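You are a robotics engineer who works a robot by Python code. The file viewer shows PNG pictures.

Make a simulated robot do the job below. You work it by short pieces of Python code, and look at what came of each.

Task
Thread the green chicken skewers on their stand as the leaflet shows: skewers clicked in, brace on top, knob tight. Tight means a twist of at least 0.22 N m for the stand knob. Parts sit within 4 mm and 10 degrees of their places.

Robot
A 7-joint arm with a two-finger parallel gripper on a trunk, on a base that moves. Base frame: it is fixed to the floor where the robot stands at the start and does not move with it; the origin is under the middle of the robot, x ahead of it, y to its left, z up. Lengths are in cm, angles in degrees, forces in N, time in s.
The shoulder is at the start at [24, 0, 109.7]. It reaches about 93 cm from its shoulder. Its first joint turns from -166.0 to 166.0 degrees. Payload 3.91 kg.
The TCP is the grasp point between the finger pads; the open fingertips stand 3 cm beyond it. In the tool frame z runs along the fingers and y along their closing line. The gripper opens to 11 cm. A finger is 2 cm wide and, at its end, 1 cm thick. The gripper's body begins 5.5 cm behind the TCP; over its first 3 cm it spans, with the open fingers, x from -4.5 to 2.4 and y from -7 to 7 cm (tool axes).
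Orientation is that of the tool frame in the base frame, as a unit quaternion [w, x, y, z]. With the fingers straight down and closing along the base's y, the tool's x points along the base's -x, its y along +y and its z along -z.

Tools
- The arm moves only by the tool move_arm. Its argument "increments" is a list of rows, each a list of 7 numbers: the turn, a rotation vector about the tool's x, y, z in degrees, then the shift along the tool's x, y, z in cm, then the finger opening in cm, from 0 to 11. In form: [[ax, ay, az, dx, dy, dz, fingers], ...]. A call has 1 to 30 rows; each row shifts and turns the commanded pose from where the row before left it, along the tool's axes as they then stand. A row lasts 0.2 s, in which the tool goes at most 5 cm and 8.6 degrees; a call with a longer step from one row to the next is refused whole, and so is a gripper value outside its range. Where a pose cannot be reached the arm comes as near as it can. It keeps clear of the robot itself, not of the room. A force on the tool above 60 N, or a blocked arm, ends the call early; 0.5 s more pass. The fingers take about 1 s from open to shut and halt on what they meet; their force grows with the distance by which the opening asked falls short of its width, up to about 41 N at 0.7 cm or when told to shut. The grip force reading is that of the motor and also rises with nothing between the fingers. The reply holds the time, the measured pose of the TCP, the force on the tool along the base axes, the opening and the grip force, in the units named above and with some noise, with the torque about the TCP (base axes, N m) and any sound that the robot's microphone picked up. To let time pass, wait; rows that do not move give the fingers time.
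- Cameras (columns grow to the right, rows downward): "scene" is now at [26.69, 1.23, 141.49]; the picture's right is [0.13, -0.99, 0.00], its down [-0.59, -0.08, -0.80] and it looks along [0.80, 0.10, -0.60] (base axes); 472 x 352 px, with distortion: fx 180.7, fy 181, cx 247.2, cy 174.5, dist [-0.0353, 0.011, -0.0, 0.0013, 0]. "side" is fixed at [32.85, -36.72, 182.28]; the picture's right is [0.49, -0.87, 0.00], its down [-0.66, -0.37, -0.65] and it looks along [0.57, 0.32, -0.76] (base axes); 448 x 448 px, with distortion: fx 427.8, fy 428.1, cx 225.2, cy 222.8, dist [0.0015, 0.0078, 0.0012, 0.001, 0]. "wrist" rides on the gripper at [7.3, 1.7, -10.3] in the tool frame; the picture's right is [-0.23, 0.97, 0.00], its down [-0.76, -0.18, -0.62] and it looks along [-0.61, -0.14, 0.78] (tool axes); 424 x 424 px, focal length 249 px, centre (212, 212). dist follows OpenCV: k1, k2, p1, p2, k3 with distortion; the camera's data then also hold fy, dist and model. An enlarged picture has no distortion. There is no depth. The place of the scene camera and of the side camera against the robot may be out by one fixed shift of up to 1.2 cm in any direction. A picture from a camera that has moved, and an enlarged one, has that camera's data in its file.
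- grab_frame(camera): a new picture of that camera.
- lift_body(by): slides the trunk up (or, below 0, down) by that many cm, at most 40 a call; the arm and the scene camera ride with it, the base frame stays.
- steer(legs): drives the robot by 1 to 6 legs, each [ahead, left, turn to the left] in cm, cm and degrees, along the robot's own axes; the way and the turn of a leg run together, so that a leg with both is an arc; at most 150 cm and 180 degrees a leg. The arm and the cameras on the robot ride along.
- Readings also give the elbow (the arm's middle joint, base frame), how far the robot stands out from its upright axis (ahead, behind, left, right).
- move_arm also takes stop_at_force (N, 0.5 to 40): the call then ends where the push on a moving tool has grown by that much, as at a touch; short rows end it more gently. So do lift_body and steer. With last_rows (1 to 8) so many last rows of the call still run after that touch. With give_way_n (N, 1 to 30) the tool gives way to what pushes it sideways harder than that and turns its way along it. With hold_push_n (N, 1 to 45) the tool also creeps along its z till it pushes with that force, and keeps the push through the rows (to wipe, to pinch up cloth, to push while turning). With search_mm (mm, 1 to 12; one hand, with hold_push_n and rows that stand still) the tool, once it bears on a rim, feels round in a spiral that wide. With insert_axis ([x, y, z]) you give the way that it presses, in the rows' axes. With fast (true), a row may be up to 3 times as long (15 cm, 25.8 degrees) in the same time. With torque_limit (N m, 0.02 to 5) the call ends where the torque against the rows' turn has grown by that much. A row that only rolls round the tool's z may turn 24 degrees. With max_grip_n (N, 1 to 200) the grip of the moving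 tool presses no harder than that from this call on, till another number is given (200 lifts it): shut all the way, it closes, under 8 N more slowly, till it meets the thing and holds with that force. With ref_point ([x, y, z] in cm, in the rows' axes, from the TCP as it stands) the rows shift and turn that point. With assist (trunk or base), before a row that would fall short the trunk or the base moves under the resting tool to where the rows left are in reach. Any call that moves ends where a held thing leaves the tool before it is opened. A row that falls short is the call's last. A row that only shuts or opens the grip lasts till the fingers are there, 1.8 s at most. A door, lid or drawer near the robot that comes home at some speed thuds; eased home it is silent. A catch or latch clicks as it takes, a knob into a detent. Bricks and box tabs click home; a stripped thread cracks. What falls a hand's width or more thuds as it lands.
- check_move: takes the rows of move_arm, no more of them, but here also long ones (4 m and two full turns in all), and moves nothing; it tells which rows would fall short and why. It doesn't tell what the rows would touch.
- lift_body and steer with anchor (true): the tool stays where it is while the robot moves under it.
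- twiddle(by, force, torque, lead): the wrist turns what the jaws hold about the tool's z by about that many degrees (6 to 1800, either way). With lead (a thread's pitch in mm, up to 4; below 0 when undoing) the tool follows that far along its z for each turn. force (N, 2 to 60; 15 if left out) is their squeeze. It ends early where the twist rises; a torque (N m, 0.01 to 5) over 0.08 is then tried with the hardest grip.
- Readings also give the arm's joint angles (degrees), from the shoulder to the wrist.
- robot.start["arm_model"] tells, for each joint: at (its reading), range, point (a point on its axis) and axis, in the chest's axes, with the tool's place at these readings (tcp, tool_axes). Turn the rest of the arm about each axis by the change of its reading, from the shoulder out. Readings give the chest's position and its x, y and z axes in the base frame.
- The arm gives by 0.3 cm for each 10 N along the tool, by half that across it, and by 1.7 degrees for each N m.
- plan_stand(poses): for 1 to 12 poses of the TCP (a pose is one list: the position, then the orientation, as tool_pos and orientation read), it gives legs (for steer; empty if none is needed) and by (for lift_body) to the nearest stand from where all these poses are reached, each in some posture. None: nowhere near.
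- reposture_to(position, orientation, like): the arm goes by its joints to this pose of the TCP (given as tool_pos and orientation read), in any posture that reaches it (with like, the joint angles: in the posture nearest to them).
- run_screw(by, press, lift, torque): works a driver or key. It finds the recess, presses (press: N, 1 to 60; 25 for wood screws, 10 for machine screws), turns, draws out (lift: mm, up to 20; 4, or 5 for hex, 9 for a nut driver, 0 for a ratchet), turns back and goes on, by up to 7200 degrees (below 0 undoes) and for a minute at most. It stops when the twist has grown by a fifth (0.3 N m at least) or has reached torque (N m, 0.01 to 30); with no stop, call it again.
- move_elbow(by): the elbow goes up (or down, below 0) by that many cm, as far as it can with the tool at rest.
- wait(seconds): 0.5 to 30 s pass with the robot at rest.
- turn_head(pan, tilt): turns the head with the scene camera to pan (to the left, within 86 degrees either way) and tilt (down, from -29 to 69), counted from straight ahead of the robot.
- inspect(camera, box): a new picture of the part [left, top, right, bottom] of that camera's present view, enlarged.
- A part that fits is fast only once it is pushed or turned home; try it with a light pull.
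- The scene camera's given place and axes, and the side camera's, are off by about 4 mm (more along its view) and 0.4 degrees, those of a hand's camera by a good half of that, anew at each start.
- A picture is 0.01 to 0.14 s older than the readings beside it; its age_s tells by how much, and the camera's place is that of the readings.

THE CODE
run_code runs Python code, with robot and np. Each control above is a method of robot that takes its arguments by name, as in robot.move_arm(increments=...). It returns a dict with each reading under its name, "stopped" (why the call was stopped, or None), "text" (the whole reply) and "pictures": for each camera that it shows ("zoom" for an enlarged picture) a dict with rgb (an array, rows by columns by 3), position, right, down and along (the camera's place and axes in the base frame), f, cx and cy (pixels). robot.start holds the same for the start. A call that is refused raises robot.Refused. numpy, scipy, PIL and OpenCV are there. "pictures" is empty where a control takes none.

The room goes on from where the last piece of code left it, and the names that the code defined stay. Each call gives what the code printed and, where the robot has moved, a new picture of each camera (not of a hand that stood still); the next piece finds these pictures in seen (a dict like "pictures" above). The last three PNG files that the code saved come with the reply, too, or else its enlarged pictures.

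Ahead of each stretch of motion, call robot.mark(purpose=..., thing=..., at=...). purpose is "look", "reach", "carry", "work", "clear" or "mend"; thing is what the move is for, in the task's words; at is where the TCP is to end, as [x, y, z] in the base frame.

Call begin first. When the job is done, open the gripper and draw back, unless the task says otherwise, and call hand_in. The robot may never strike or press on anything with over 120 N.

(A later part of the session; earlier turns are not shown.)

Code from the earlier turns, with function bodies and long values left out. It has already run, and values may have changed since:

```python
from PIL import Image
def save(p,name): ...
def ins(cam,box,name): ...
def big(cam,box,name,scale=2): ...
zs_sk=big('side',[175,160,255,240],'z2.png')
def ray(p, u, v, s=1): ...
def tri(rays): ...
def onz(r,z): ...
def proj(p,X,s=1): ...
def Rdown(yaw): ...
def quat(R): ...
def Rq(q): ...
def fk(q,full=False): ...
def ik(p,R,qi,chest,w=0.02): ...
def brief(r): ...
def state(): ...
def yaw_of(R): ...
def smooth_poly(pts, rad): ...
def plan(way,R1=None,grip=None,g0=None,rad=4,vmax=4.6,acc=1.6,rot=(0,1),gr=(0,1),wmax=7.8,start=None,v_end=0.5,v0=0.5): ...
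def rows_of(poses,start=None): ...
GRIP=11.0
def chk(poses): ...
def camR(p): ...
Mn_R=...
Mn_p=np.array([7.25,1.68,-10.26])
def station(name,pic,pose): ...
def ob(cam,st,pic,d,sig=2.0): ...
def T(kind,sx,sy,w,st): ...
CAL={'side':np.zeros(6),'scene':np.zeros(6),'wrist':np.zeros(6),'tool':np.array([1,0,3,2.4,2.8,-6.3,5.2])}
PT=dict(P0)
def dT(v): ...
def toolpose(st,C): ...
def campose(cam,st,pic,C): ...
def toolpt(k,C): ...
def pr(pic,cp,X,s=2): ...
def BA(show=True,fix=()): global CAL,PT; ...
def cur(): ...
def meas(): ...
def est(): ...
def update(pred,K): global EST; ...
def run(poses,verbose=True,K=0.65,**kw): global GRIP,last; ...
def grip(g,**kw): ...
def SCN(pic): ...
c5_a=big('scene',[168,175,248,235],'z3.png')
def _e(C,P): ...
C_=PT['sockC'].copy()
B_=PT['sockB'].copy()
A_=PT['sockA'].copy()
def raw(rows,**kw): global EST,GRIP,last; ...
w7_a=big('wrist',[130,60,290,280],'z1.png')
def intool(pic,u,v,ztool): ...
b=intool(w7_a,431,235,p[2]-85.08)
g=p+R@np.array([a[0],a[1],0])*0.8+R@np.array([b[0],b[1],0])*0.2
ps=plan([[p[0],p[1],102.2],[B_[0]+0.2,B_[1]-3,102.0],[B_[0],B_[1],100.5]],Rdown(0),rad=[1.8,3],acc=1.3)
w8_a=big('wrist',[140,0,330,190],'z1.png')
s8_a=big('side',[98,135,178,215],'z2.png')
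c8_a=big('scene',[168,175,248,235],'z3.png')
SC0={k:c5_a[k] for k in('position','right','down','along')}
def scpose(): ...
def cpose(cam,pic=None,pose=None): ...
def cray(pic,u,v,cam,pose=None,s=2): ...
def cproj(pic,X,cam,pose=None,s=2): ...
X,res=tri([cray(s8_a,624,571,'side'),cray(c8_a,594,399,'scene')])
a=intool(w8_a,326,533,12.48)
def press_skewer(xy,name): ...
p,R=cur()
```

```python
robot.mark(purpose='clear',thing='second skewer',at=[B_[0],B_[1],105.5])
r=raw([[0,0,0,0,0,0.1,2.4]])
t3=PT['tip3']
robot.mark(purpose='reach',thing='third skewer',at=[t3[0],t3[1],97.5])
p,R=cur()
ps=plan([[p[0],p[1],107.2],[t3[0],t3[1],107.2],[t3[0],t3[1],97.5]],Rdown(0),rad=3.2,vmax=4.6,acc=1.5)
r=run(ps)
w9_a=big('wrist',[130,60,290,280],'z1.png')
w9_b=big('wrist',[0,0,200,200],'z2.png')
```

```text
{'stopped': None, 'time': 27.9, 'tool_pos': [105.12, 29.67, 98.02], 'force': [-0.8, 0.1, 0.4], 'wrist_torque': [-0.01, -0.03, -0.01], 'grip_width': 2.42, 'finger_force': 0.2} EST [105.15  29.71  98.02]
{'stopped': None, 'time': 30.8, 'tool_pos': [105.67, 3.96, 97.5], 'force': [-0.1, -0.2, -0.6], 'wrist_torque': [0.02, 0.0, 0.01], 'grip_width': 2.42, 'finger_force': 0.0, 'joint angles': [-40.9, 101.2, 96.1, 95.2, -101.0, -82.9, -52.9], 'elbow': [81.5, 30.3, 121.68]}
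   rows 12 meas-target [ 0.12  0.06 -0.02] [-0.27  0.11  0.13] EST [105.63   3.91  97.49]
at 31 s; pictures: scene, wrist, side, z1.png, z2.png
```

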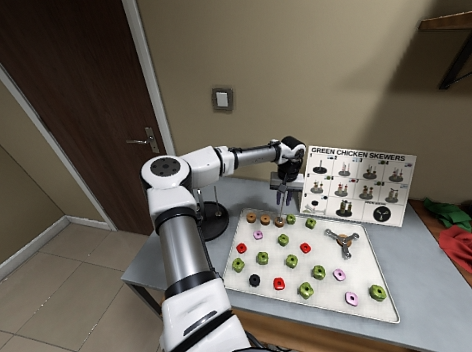

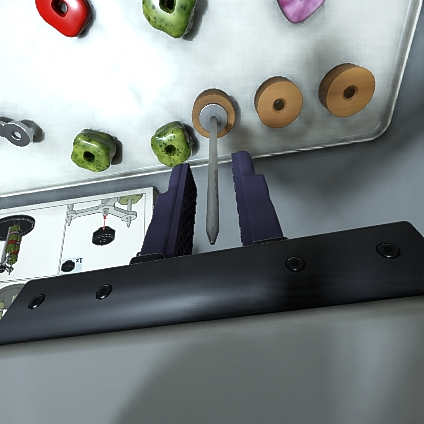

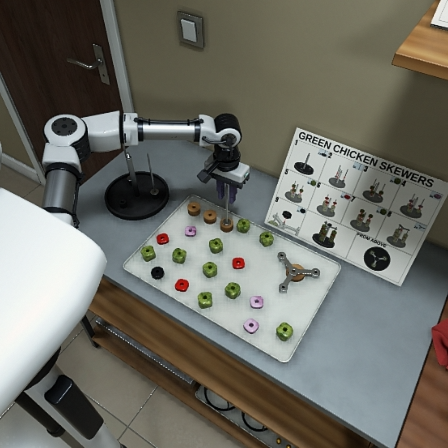

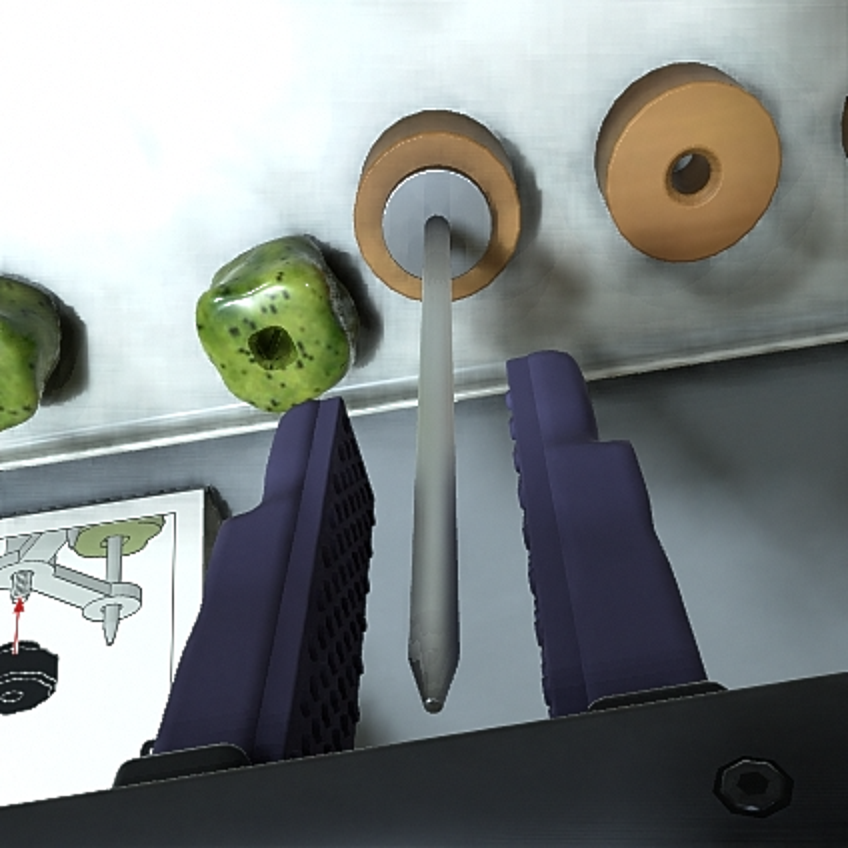

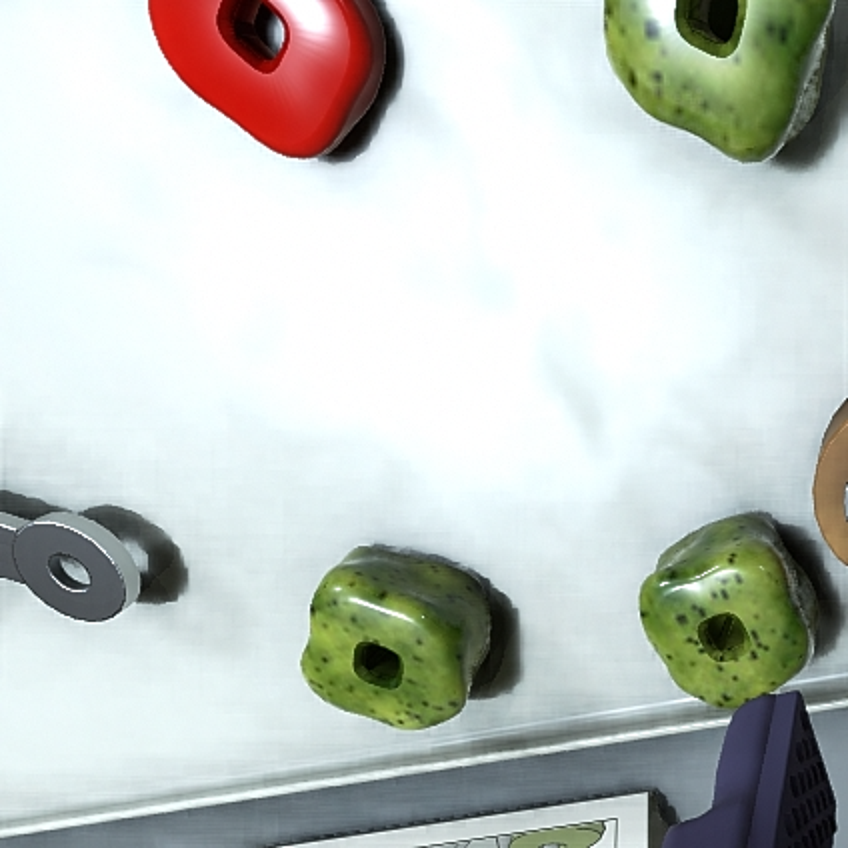

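```python
station('w9',w9_a,meas())
ob('wrist','w9',w9_a,{'tip3':(433,705),'col3':(437,224),'ch1':(272,347)})
ob('wrist','w9',w9_b,{'ch1':(723,637),'ch2':(378,664),'br1':(68,571),'red3':(254,24)},3)
p,R=cur()
a=intool(w9_a,433,705,p[2]-100.66);b=intool(w9_a,437,224,p[2]-85.08);print(a,b)
r=grip(0)
robot.mark(purpose='carry',thing='third skewer',at=[A_[0],A_[1],97.9])
p,R=cur()
ps=plan([[p[0],p[1],102.3],[A_[0]+0.6,A_[1]-3,102.0],[A_[0],A_[1],100.5]],Rdown(0),rad=[1.8,3],acc=1.3)
r=run(ps)
w10_a=big('wrist',[120,40,330,250],'z1.png')
s10_a=big('side',[98,135,178,215],'z2.png')
c10_a=big('scene',[168,175,248,235],'z3.png')
```

```text
[ 0.11 -0.04 -3.17] [ 0.14  0.07 12.41]
{'stopped': None, 'time': 31.7, 'tool_pos': [105.66, 3.96, 97.5], 'force': [0.8, 0.0, -0.1], 'wrist_torque': [-0.02, 0.03, 0.01], 'grip_width': 0.52, 'finger_force': 41.1, 'joint angles': [-40.9, 101.2, 96.1, 95.3, -101.0, -82.9, -52.9], 'elbow': [81.5, 30.3, 121.68]}
  >> ['mean force: [0.08, 0.3, 0.22]']
   rows 1 meas-target [ 0.03  0.02 -0.  ] [-0.07  0.04  0.05] EST [105.63   3.92  97.48]
{'stopped': None, 'time': 34.6, 'tool_pos': [96.62, 36.27, 100.54], 'force': [-0.1, -0.3, -1.1], 'wrist_torque': [0.02, -0.02, 0.05], 'grip_width': 0.52, 'finger_force': 41.2, 'joint angles': [-80.9, 101.6, 91.1, 99.7, -101.3, -87.0, -18.2], 'elbow': [61.14, 44.24, 122.2]}
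   rows 12 meas-target [-0.27  0.09 -0.01] [-0.02  0.07  0.03] EST [ 96.67  36.17 100.49]
at 35 s; pictures: scene, wrist, side, z1.png, z2.png, z3.png
```

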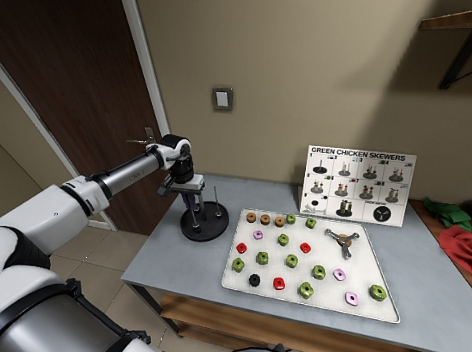

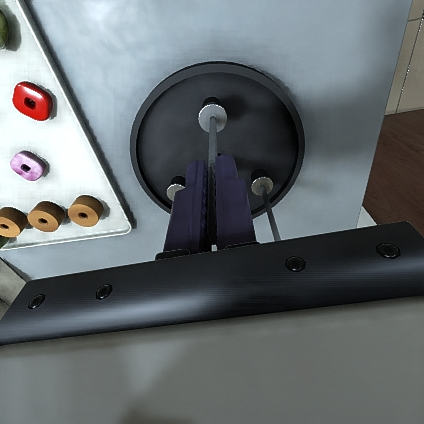

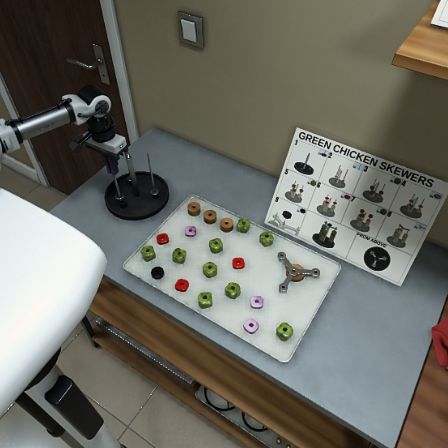

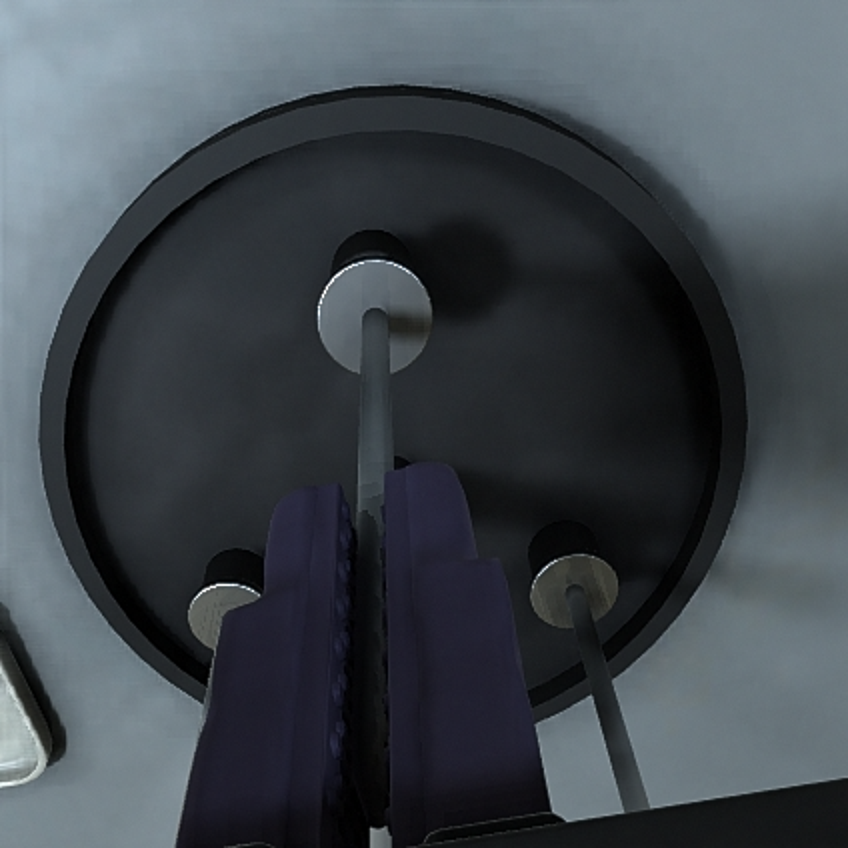

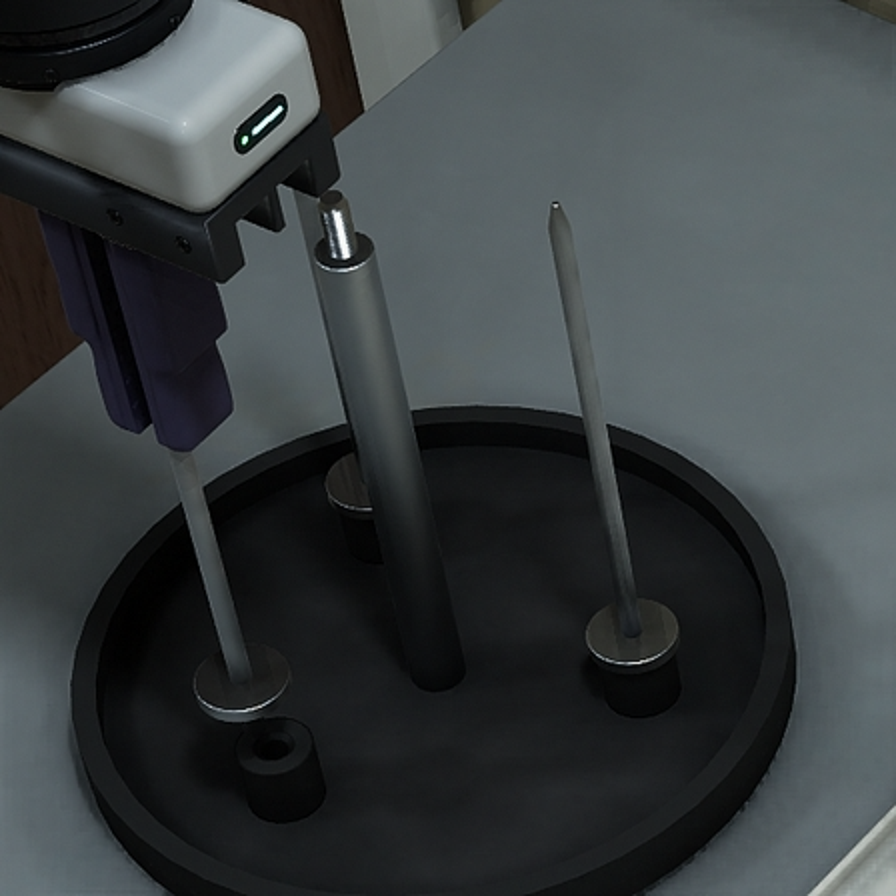

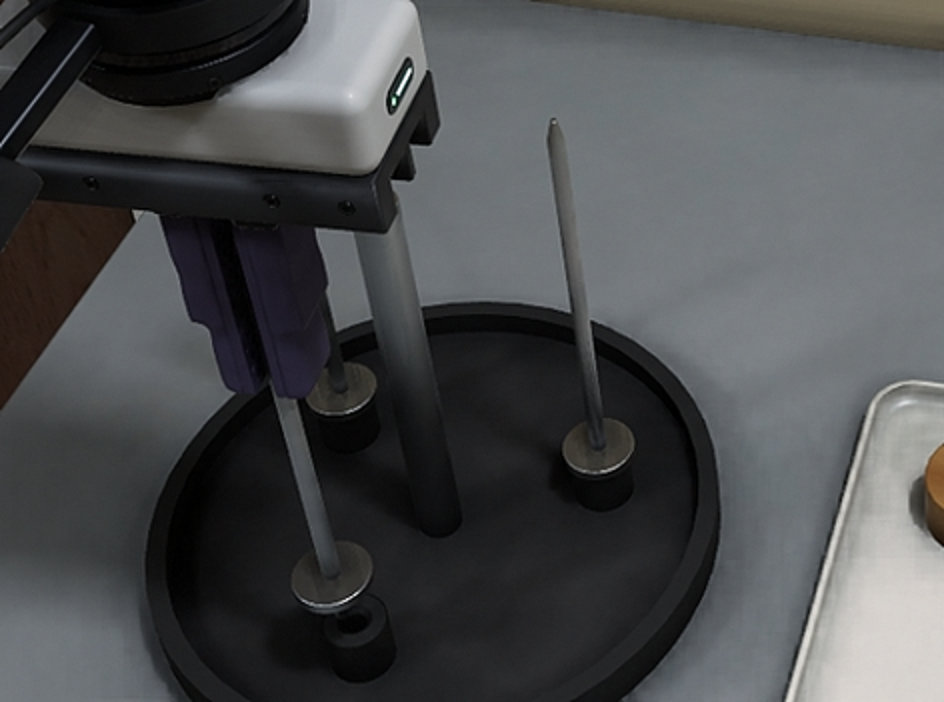

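```python
X,res=tri([cray(s10_a,242,678,'side'),cray(c10_a,332,573,'scene')]);print(X,res)
p,R=cur();a=intool(w10_a,375,317,12.40);print(a,p+R@a,A_)
print('colC by wrist',onz(cray(w10_a,574,591,'wrist'),85.48),C_)
print('tipB',tri([cray(s10_a,556,205,'side'),cray(c10_a,554,120,'scene')]),'colB',tri([cray(s10_a,632,631,'side'),cray(c10_a,598,445,'scene')]))
```

```text
[96.49 36.28 87.92] [np.float64(0.002747154570555402), np.float64(0.0027471545705945316)]
[ 0.12  0.02 12.4 ] [96.54 36.18 88.09] [96.84 36.11 84.97]
colC by wrist [106.58  40.    85.48] [106.41  40.12  84.97]
tipB (array([105.01,  29.73, 101.09]), [np.float64(0.020228859712391047), np.float64(0.020228859712375705)]) colB (array([105.09,  29.81,  85.41]), [np.float64(0.007231688750118888), np.float64(0.007231688750100975)])
at 35 s; pictures: none, as the robot has not moved
```

```python
p,R=cur()
EST=(np.array([96.60,36.27,100.35]),R)
xy=EST[0][:2]+[0.37,-0.17]
r=press_skewer(xy,'third skewer')
```

```text
{'stopped': None, 'time': 36.6, 'tool_pos': [96.94, 36.02, 97.78], 'force': [-4.2, 0.7, 10.7], 'wrist_torque': [-0.12, 0.23, 0.02], 'grip_width': 0.52, 'finger_force': 41.0, 'joint angles': [-80.0, 99.3, 93.0, 99.3, -98.7, -85.7, -18.7], 'elbow': [61.77, 44.54, 120.48]}
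  >> ['heard: snap']
   rows 9 meas-target [-0.03 -0.1   0.66] [-0.04  0.1   0.09] EST [96.94 36.   97.81]
{'stopped': None, 'time': 37.5, 'tool_pos': [96.95, 36.03, 97.78], 'force': [-6.6, -1.2, -4.2], 'wrist_torque': [0.01, -0.02, -0.01], 'grip_width': 0.52, 'finger_force': 41.3} EST [96.95 36.01 97.8 ]
  >> ['mean force: [-6.27, -1.09, -3.98]']
at 38 s; pictures: scene, wrist, side
```

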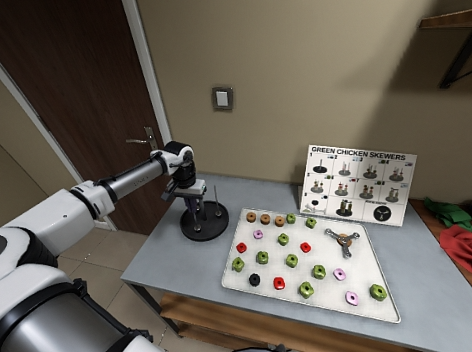

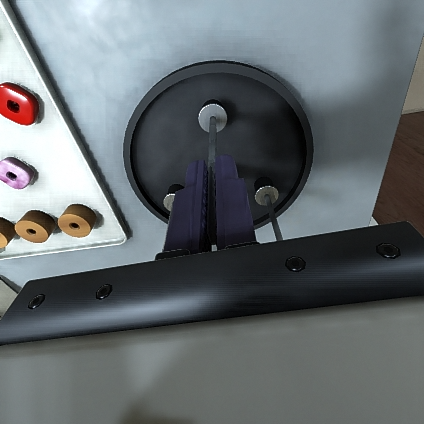

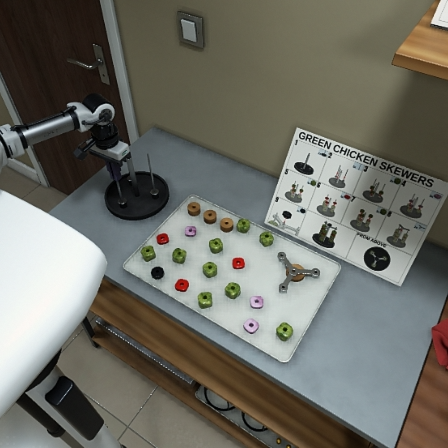

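```python
robot.mark(purpose='clear',thing='third skewer',at=[A_[0],A_[1],105.5])
r=raw([[0,0,0,0.15,0,0.15,2.4]])
import cv2
from PIL import ImageDraw
def full_uv(cam,X,pose=None):
    pic=robot.start['pictures'][cam];o,Rc=cpose(cam,None,pose);d=Rc.T@(np.array(X)-o)
    x,y=d[:2]/d[2]
    if 'dist' in pic:
        k1,k2,p1,p2,k3=pic['dist'];r2=x*x+y*y;s=1+k1*r2+k2*r2*r2
        x,y=x*s+2*p1*x*y+p2*(r2+2*x*x),y*s+p1*(r2+2*y*y)+2*p2*x*y
    return pic['cx']+pic['f']*x,pic['cy']+pic.get('fy',pic['f'])*y
def zoom_at(cam,X,half=None,pose=None):
    u,v=full_uv(cam,X,pose);H,W=robot.start['pictures'][cam]['rgb'].shape[:2]
    hw=half or W/12;hh=hw*H/W
    l=int(round(np.clip(u-hw,0,W-2*hw)));t=int(round(np.clip(v-hh,0,H-2*hh)))
    return robot.inspect(camera=cam,box=[l,t,int(round(l+2*hw)),int(round(t+2*hh))])['pictures']['zoom']
def rectify(pic,cam,X,half=3.0,n=300,pose=None,ax=None):
    # top view on the level plane through X; picture up = +x, left = +y
    o,Rc=cpose(cam,pic,pose)
    g=(np.arange(n)-(n-1)/2)*(2*half/n)
    ex,ey=(np.array([1.,0,0]),np.array([0,1.,0])) if ax is None else ax
    W=np.array(X)[None,None,:]-g[:,None,None]*ex-g[None,:,None]*ey
    d=(W-o)@Rc
    u=pic['cx']+pic['f']*d[...,0]/d[...,2];v=pic['cy']+pic['f']*d[...,1]/d[...,2]
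    return cv2.remap(pic['rgb'],u.astype(np.float32),v.astype(np.float32),cv2.INTER_CUBIC)
def sheet(tiles,name,cols=3,labels=None):
    n=tiles[0].shape[0];rows=(len(tiles)+cols-1)//cols
    im=Image.new('RGB',(cols*n,rows*n))
    for i,t in enumerate(tiles): im.paste(Image.fromarray(t),((i%cols)*n,(i//cols)*n))
    d=ImageDraw.Draw(im)
    if labels:
        for i,l in enumerate(labels): d.text(((i%cols)*n+4,(i//cols)*n+4),l,fill=(0,0,255))
    im.save(name)
BA(show=('sockA','sockB','sockC'))
CH=['chA','chB','chC','chD','chE','chF','chG','ch1','ch2'];TH=['onion1','onion2','onion3','red1','red2','red3']
ZP={k:(zoom_at('side',PT[k]),zoom_at('scene',PT[k])) for k in CH+TH+['knob']}
sheet([rectify(ZP[k][0],'side',PT[k]) for k in CH],'z1.png',3,CH)
sheet([rectify(ZP[k][1],'scene',PT[k]) for k in CH],'z2.png',3,CH)
sheet([rectify(ZP[k][0],'side',PT[k]) for k in TH+['knob']],'z3.png',3,TH+['knob'])
```

```text
{'stopped': None, 'time': 38.3, 'tool_pos': [96.99, 36.03, 97.83], 'force': [-0.6, -0.6, 0.1], 'wrist_torque': [0.03, -0.02, 0.01], 'grip_width': 2.37, 'finger_force': 0.1} EST [96.99 36.07 97.86]
rms 0.7239186764181825 cost 28.86838273627015
side [ 0.14 -0.12 -0.81 -0.21 -0.09 -0.06] +- [0.21 0.19 0.29 0.1  0.1  0.07]
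scene [ 0.88 -0.16 -1.91 -0.37 -0.15 -0.31] +- [0.13 0.12 0.25 0.09 0.1  0.07]
wrist [ 0.13 -0.05 -0.2  -0.16  0.06 -0.07] +- [0.04 0.02 0.23 0.08 0.08 0.07]
tool [ 0.96  0.09  2.86  2.35  2.51 -6.57  4.59] +- [0.01 0.01 0.24 0.03 0.01 0.23 0.02]
c0 [ 0.   -0.02  0.01  0.   -0.   -0.01] +- [0.06 0.06 0.04 0.03 0.03 0.06]
c1 [ 0.02  0.   -0.01 -0.    0.    0.  ] +- [0.06 0.06 0.04 0.03 0.03 0.06]
w1 [ 0.    0.01  0.01  0.02 -0.01 -0.  ] +- [0.05 0.04 0.05 0.06 0.07 0.07]
w2 [ 0.03  0.04  0.01  0.01 -0.03  0.  ] +- [0.03 0.03 0.03 0.05 0.06 0.06]
w3 [-0.    0.01  0.04 -0.06  0.    0.03] +- [0.03 0.03 0.03 0.06 0.07 0.07]
w4 [-0.06 -0.04 -0.04  0.02  0.02 -0.01] +- [0.03 0.03 0.04 0.07 0.07 0.08]
c4 [-0.02  0.01 -0.    0.    0.    0.01] +- [0.06 0.06 0.04 0.03 0.03 0.07]
w5 [ 0.02  0.   -0.01  0.    0.02 -0.02] +- [0.04 0.04 0.04 0.07 0.07 0.08]
c5 [ 0.   -0.    0.   -0.   -0.    0.01] +- [0.06 0.06 0.05 0.03 0.03 0.07]
w9 [ 0.01 -0.02 -0.   -0.03 -0.01  0.01] +- [0.04 0.03 0.04 0.07 0.07 0.07]
sockA [96.85 36.11 84.99] +- [0.05 0.04 0.24]
sockB [105.09  29.83  84.99] +- [0.05 0.04 0.24]
sockC [106.41  40.12  84.99] +- [0.06 0.05 0.24]
at 38 s; pictures: scene, wrist, side, z1.png, z2.png, z3.png
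```

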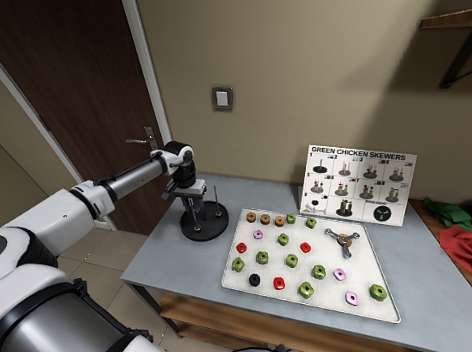

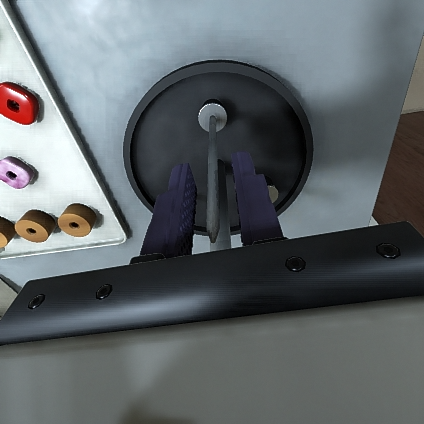

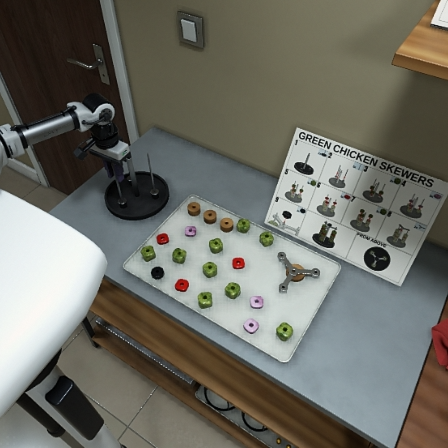

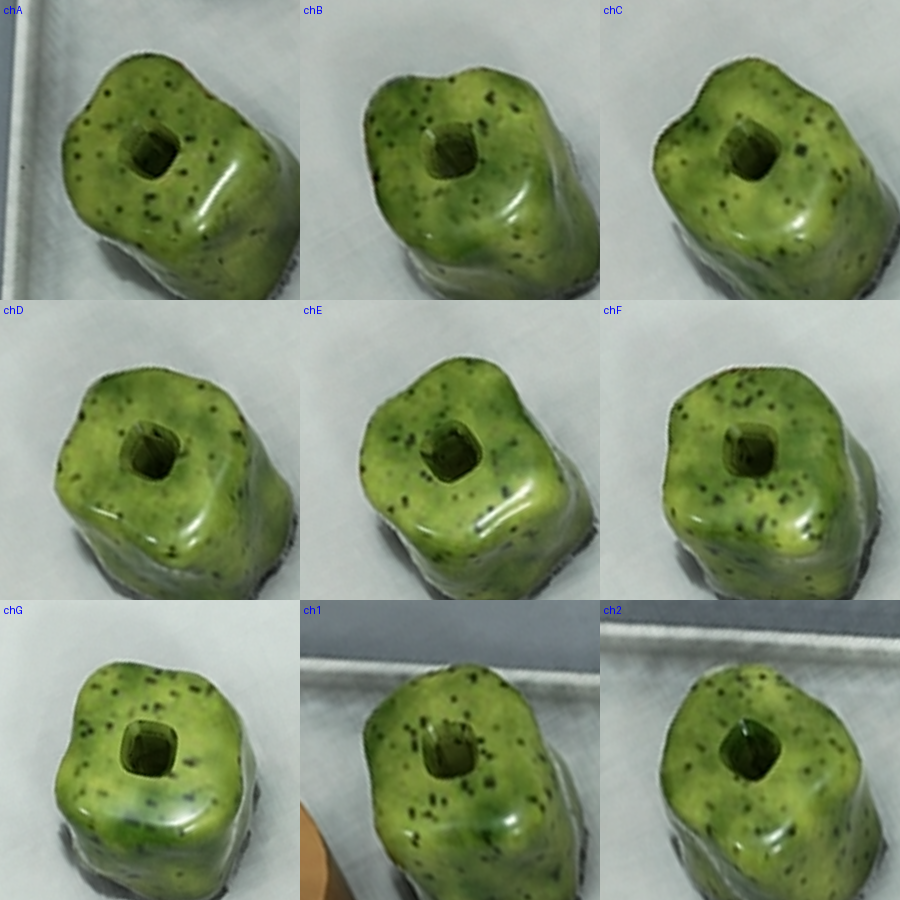

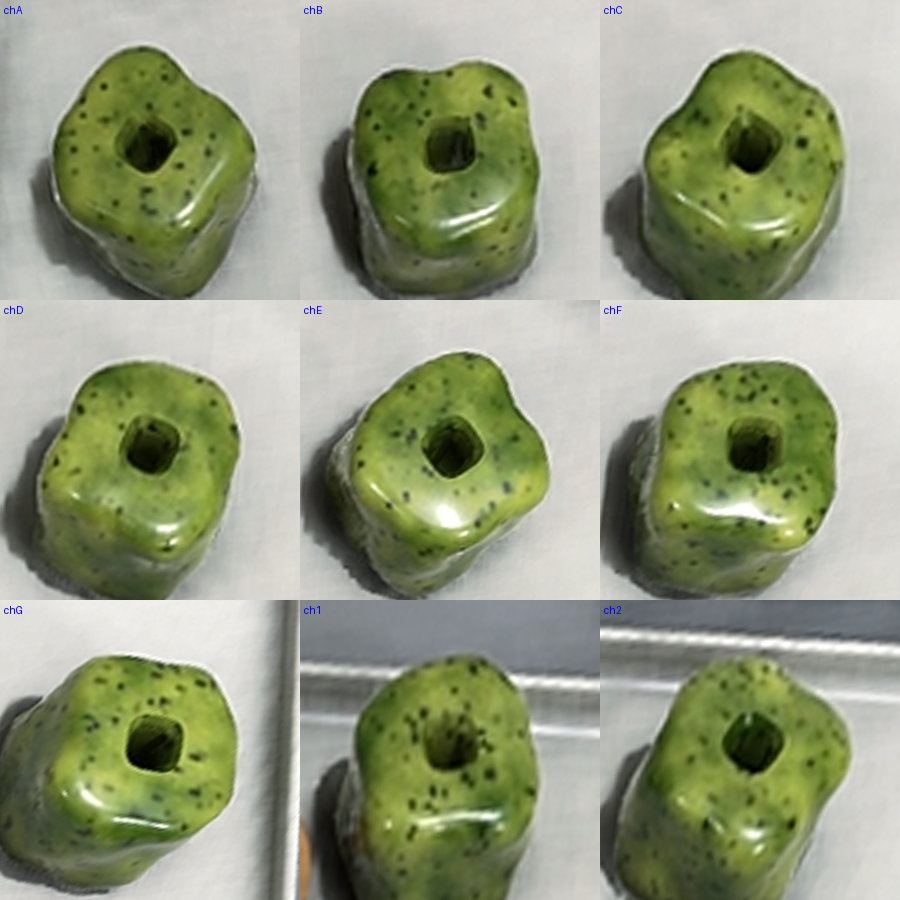

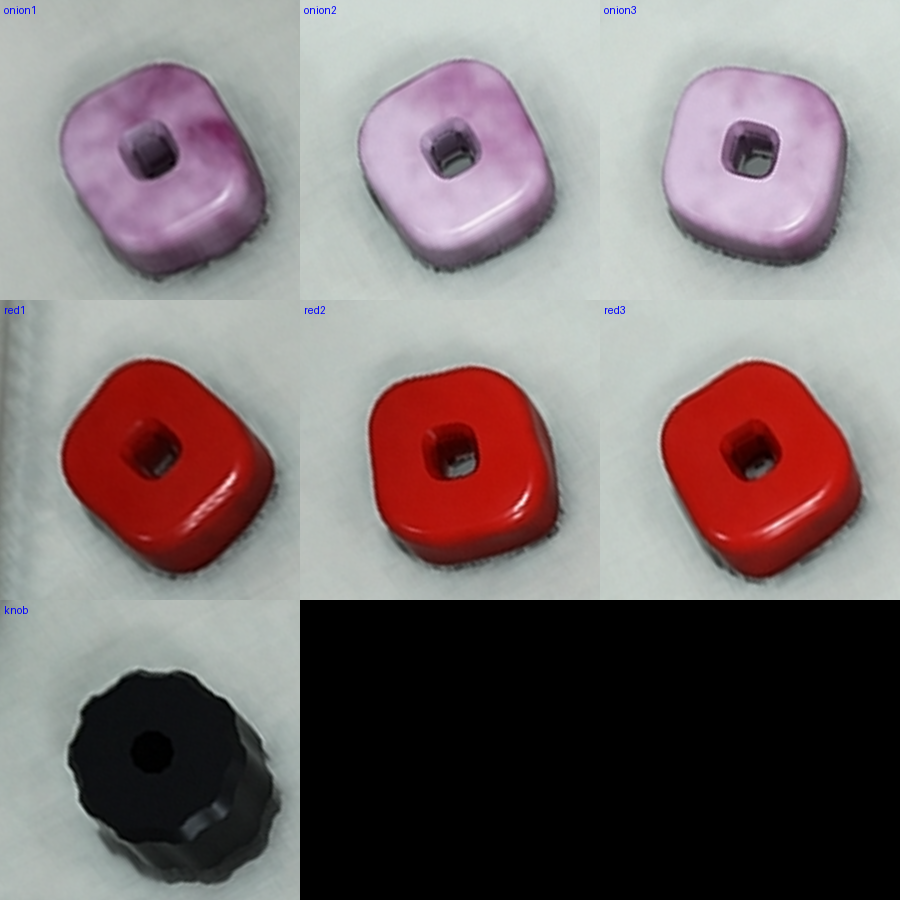

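```python
from scipy.ndimage import map_coordinates,gaussian_filter
from scipy.optimize import minimize
TH_=np.linspace(0,2*np.pi,96,endpoint=False)
def sq(cx,cy,a,yaw,n=3.6,off=0):
    r=a/(np.abs(np.cos(TH_))**n+np.abs(np.sin(TH_))**n)**(1/n)+off
    t=TH_+np.radians(yaw)
    return cx+r*np.cos(t),cy+r*np.sin(t)
def fit_hole(img,half=3.0,yaws=range(-45,45,5),a0=0.53,rng_=0.15,d=0.05):
    n=img.shape[0];s=n/(2*half);c=(n-1)/2
    G=gaussian_filter(np.log(img.astype(float).mean(2)+25),1.0)
    def samp(x,y): return map_coordinates(G,[c-x*s,c-y*s],order=1,mode='nearest')
    def sc(v):
        if not(0.45<v[2]<0.62): return 0
        e=samp(*sq(*v,off=d))-samp(*sq(*v,off=-d))
        return -np.mean(np.tanh(e/0.15))
    gr=np.arange(-rng_,rng_+1e-6,0.05)
    best=min(((sc((x,y,a0,w)),(x,y,a0,w)) for x in gr for y in gr for w in yaws))
    v0=np.array(best[1],float)
    r=minimize(sc,v0,method='Nelder-Mead',options={'initial_simplex':np.vstack([v0,v0+np.diag([.03,.03,.02,4])]),'xatol':.003,'fatol':1e-4})
    return r.x,-r.fun
def draw_sq(img,v,half=3.0,col=(0,255,255)):
    n=img.shape[0];s=n/(2*half);c=(n-1)/2;im=img.copy()
    for a,nn in((v[2],3.6),(1.7,4.5)):
        x,y=sq(v[0],v[1],a,v[3],nn)
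        for xx,yy in zip(x[::2],y[::2]): cv2.circle(im,(int(round(c-yy*s)),int(round(c-xx*s))),0,col,-1)
    return im
YAW={};tl=[];tl2=[]
for k in CH+TH:
    out=[]
    for j,cam in enumerate(('side','scene')):
        im=rectify(ZP[k][j],cam,PT[k]);v,s=fit_hole(im);out.append((v,s))
        (tl if j==0 else tl2).append(draw_sq(im,v))
    print(k,PT[k],out[0][0],round(out[0][1],2),out[1][0],round(out[1][1],2))
    YAW[k]=float(np.degrees(np.angle(sum(s*np.exp(4j*np.radians(v[3])) for v,s in out)))/4)
print(YAW)
sheet(tl,'z1.png',4,CH+TH);sheet(tl2,'z2.png',4,CH+TH)
```

```text
chA [85.16 17.87 85.31] [ -0.04   0.07   0.49 -41.49] 0.84 [  0.13   0.1    0.53 -28.92] 0.87
chB [88.75  9.75 85.31] [-0.   -0.06  0.5  12.42] 0.82 [ 0.11 -0.03  0.51  5.89] 0.93
chC [97.    2.59 85.29] [ 0.02 -0.04  0.51 41.88] 0.92 [  0.14  -0.03   0.54 -45.78] 0.94
chD [89.04 -0.21 85.3 ] [  0.02  -0.01   0.51 -28.43] 0.92 [  0.11   0.     0.53 -25.79] 0.99
chE [80.28 -3.94 85.28] [-0.01 -0.01  0.55 26.95] 0.92 [ 0.08 -0.04  0.54 33.49] 0.99
chF [86.34 -8.82 85.28] [-0.01 -0.01  0.54 -4.68] 0.94 [ 0.09 -0.08  0.55 -5.71] 0.97
chG [ 82.26 -25.6   85.29] [ 0.02  0.03  0.54 -8.44] 0.99 [  0.11  -0.08   0.55 -10.88] 0.99
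ch1 [107.5   -0.8   85.33] [-0.03 -0.    0.53 17.43] 0.87 [ 0.16 -0.01  0.52 13.39] 0.91
ch2 [106.39  -8.92  85.29] [ -0.03  -0.02   0.54 -39.32] 0.99 [  0.14  -0.06   0.55 -29.33] 0.98
onion1 [98.47 12.25 83.69] [-0.07 -0.02  0.53 27.47] 0.84 [ 0.11 -0.05  0.5  29.86] 0.91
onion2 [ 86.73 -15.7   83.69] [ 0.02 -0.02  0.55 29.08] 0.9 [ 0.15 -0.1   0.54 25.79] 0.94
onion3 [ 79.99 -17.57  83.69] [  0.    -0.01   0.55 -13.99] 1.0 [  0.1   -0.09   0.55 -11.86] 1.0
red1 [91.96 17.84 83.68] [ -0.02  -0.04   0.53 -45.05] 0.85 [  0.14   0.01   0.56 -42.55] 0.9
red2 [81.48  4.13 83.68] [-0.06 -0.03  0.56 11.54] 0.9 [ 0.05 -0.02  0.55 12.09] 0.99
red3 [95.3  -5.63 83.68] [-0.04 -0.04  0.56 37.72] 0.81 [ 0.15 -0.09  0.53 41.19] 0.9
{'chA': -35.0793260491929, 'chB': 8.950028185633595, 'chC': 43.06630619762255, 'chD': -27.064171431070164, 'chE': 30.348451147542804, 'chF': -5.202670788449346, 'chG': -9.657760695438592, 'ch1': 15.36483307611047, 'ch2': -34.35825127138298, 'onion1': 28.713401429107684, 'onion2': 27.40021811923225, 'onion3': -12.92264281879842, 'red1': -43.76625725702111, 'red2': 11.827837358604196, 'red3': 39.54171362816512}
at 38 s; pictures: z1.png, z2.png
```

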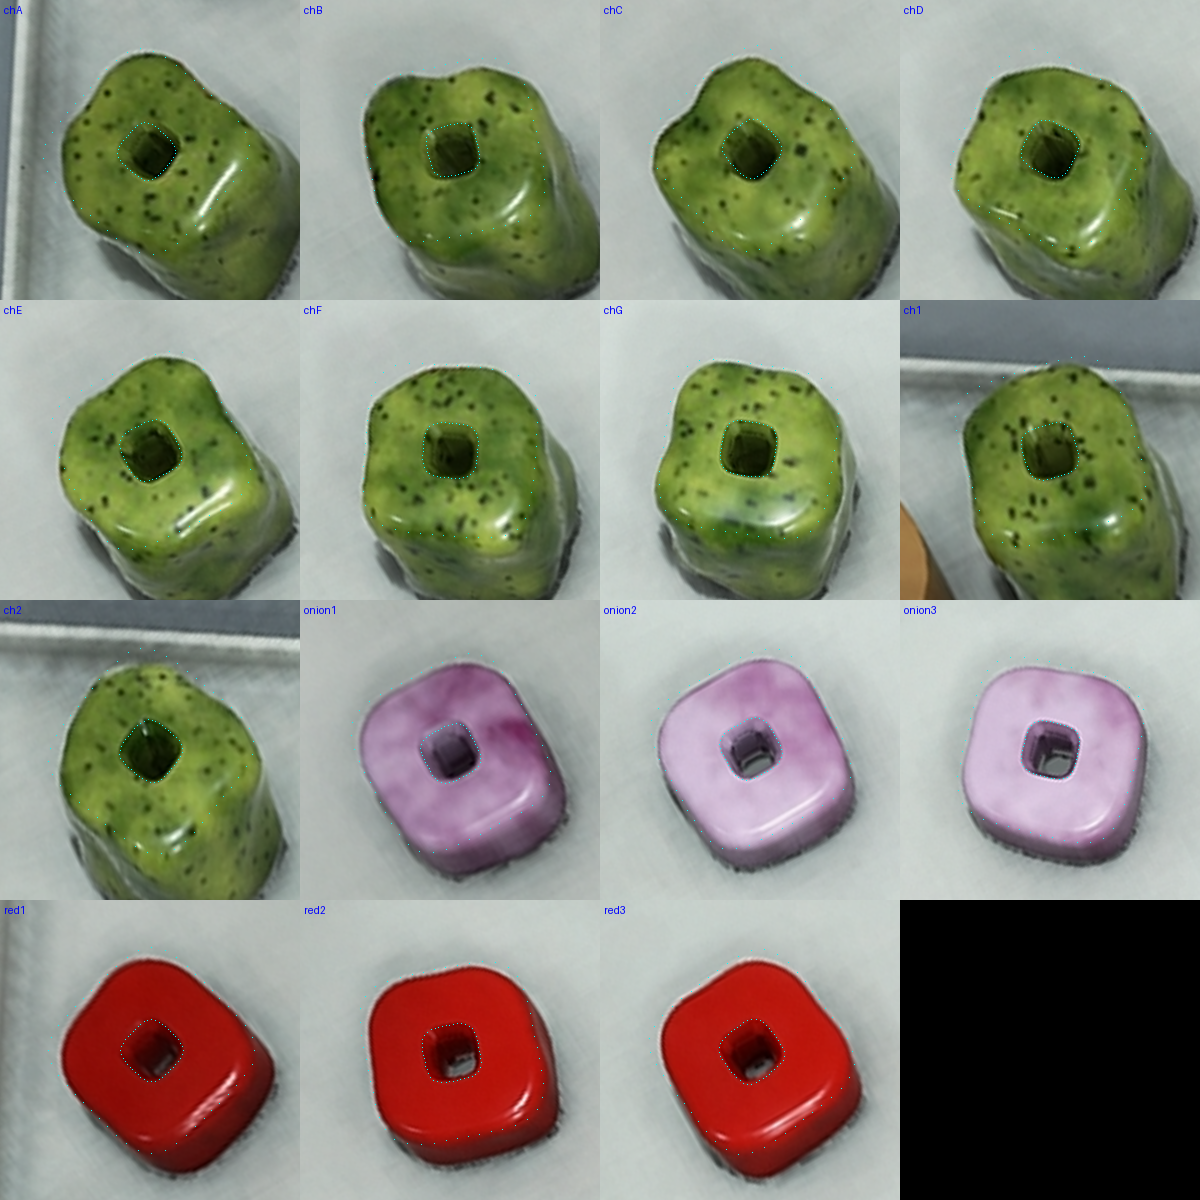

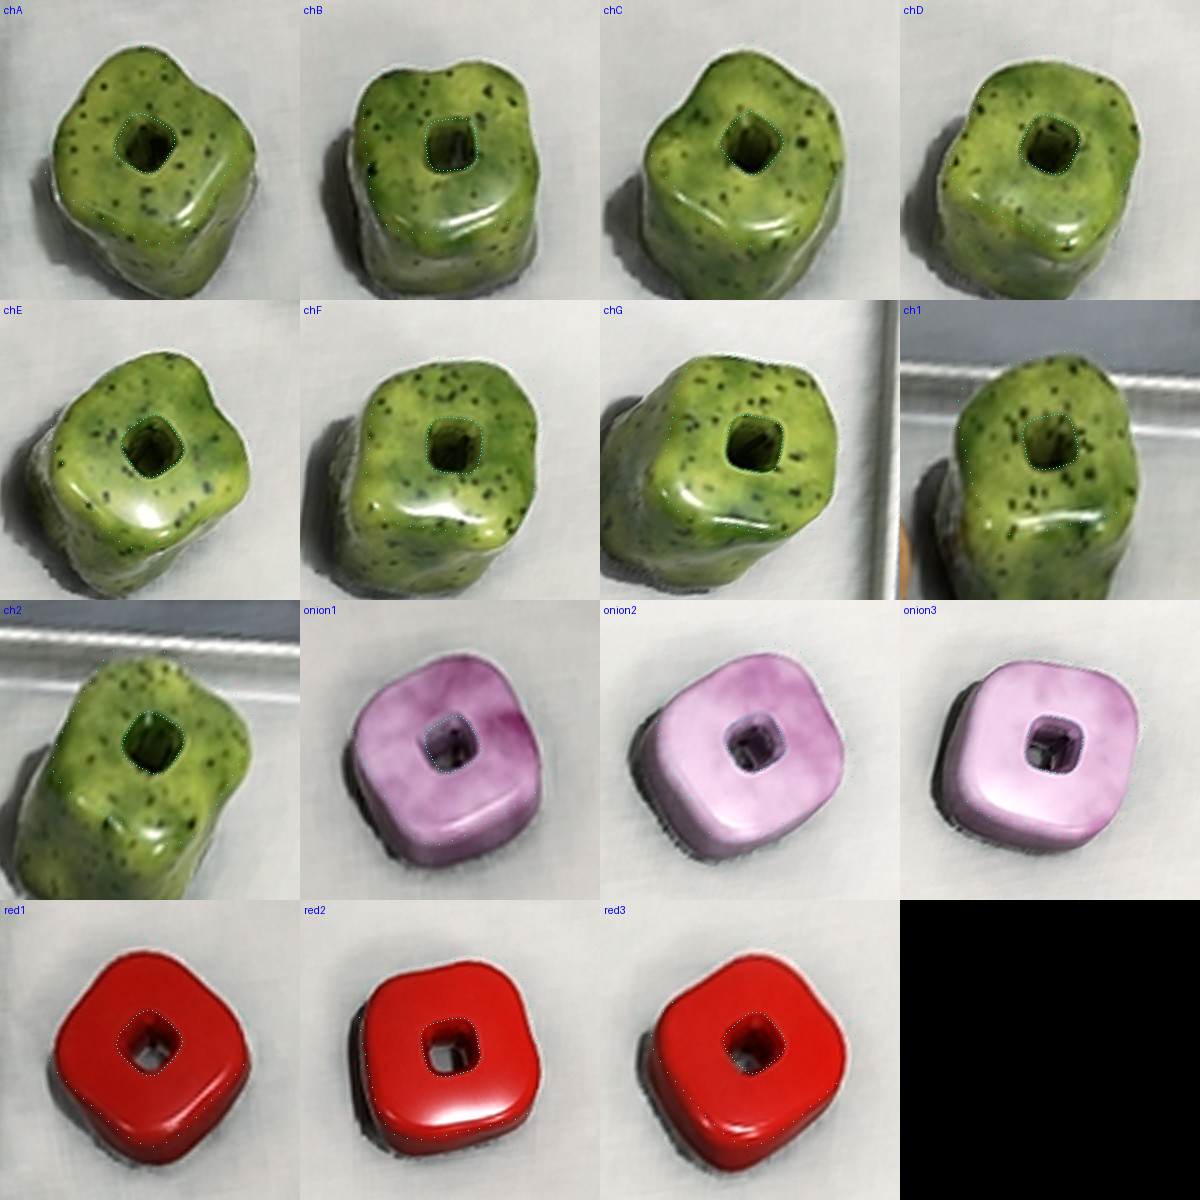

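```python
for k in CH+TH:
    v,s=fit_hole(rectify(ZP[k][0],'side',PT[k]));PT[k]=PT[k]+0.5*np.array([v[0],v[1],0])
POS={k:PT[k].copy() for k in CH+TH+['knob']}
SK={'A':np.array([96.85,36.11]),'B':np.array([105.07,29.81]),'C':np.array([106.43,40.12])}
POST=np.array([102.78,35.35]);ZT=101.08;ZCOL=85.45;ZTRAY=82.5;FT=2.86
STACK={'A':ZCOL,'B':ZCOL,'C':ZCOL}
ONTRAY=set(CH+TH+['knob','brace'])
def obstacles(skip=()):
    O=[('post',POST,0.75,98.82),('stud',POST,0.35,100.65),('rim',POST,10.2,84.2)]
    for k in SK:
        O.append(('sk'+k,SK[k],0.3,ZT));O.append(('st'+k,SK[k],2.05,STACK[k]))
    for k in ONTRAY:
        if k=='brace': O+= [('brace',PT[j][:2],2.6 if j=='brC' else 1.2,84.3) for j in('brC','br1','br2','br3')]
        else: O.append((k,POS[k][:2],2.05 if k!='knob' else 1.7,POS[k][2]))
    for j in('col1','col2','col3'): O.append(('holder',PT[j][:2],1.8,84.65))
    return [o for o in O if o[0] not in skip]
def boxpts(x0,x1,y0,y1,z0,z1,d=0.5):
    g=[np.linspace(a,b,max(2,int(np.ceil(abs(b-a)/d))+1)) for a,b in((x0,x1),(y0,y1),(z0,z1))]
    return np.array(np.meshgrid(*g)).reshape(3,-1).T
def handpts(w,held=None):
    P=[]
    for s in(1,-1):
        P+=[boxpts(-1,1,s*w/2,s*(w/2+1.0),0.6,FT),boxpts(-1,1,s*w/2,s*(w/2+1.6),-5.5,0.6)]
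    P+=[boxpts(-4.5,2.4,-7,7,-5.5,-5.6),boxpts(5.5,10.5,-0.5,4,-8.3,-8.4)]
    if held is not None: P.append(boxpts(-1.7,1.7,-1.7,1.7,held,held-0.1))
    return np.vstack(P)
def clearance(poses,held=None,skip=(),w=None):
    O=obstacles(skip);best={}
    p0,R0=cur();g0=GRIP;seq=[]
    for p,R,g in poses:
        for t in(0.25,0.5,0.75,1): seq.append((p0+(p-p0)*t,R0 if t<.6 else R,g0+(g-g0)*t))
        p0,R0,g0=p,R,g
    for p,R,g in seq:
        W=p+handpts(w or g,held)@R.T
        for n,c,r,zt in O:
            dr=np.linalg.norm(W[:,:2]-c,axis=1)-r;dz=W[:,2]-zt
            d=np.where((dr>0)&(dz>0),np.hypot(dr,dz),np.maximum(dr,dz)).min()
            best[n]=min(best.get(n,99),d)
    return {k:round(float(v),2) for k,v in sorted(best.items(),key=lambda a:a[1])[:4]}
def reach_plan(k,yaw,ztcp,opening=5.0,zup=107.0):
    p,R=cur();X=POS[k]
    d=X[:2]-p[:2];d/=np.linalg.norm(d)
    top=np.r_[p[:2],zup]
    # leave the stand at height, then sink towards the piece
    off=np.r_[p[:2]+d*min(0.45*np.linalg.norm(X[:2]-p[:2]),max(6,(POST-p[:2])@d+10)),zup]
    way=[top,off,np.r_[X[:2],ztcp+6.5],np.r_[X[:2],ztcp]]
    return plan(way,Rdown(yaw),grip=opening,rad=[3.2,6,4],rot=(0.25,0.85),gr=(0.25,0.6),acc=1.5)
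ps=reach_plan('chA',YAW['chA'],86.6)
for q in ps: print(q[0],round(yaw_of(q[1])),round(q[2],1))
print(clearance(ps,skip=('chA',)));chk(ps)
za=zoom_at('side',[90,19,83]);zb=zoom_at('scene',[90,19,83])
sheet([rectify(za,'side',[90,18,82.5],8,480),rectify(zb,'scene',[90,18,82.5],8,480),rectify(za,'side',[90,18,83.3],8,480),rectify(zb,'scene',[90,18,83.3],8,480)],'z1.png',2)
```

```text
[96.99 36.07 99.01] 0 2.4
[ 96.99  36.07 101.51] 0 2.4
[ 96.86  35.86 105.32] 0 2.4
[ 94.85  32.78 107.  ] -1 2.7
[ 92.59  29.33 105.7 ] -7 3.5
[ 90.72  26.46 103.06] -14 4.3
[ 89.1   23.96 100.16] -21 5.0
[87.4  21.36 97.13] -29 5.0
[85.83 18.95 93.87] -34 5.0
[85.17 17.95 90.25] -35 5.0
[85.14 17.9  87.75] -35 5.0
[85.14 17.9  86.6 ] -35 5.0
{'skA': 0.76, 'knob': 2.0, 'red1': 2.59, 'stud': 3.13}
every row is in reach
at 38 s; pictures: scene, wrist, side, z1.png
```

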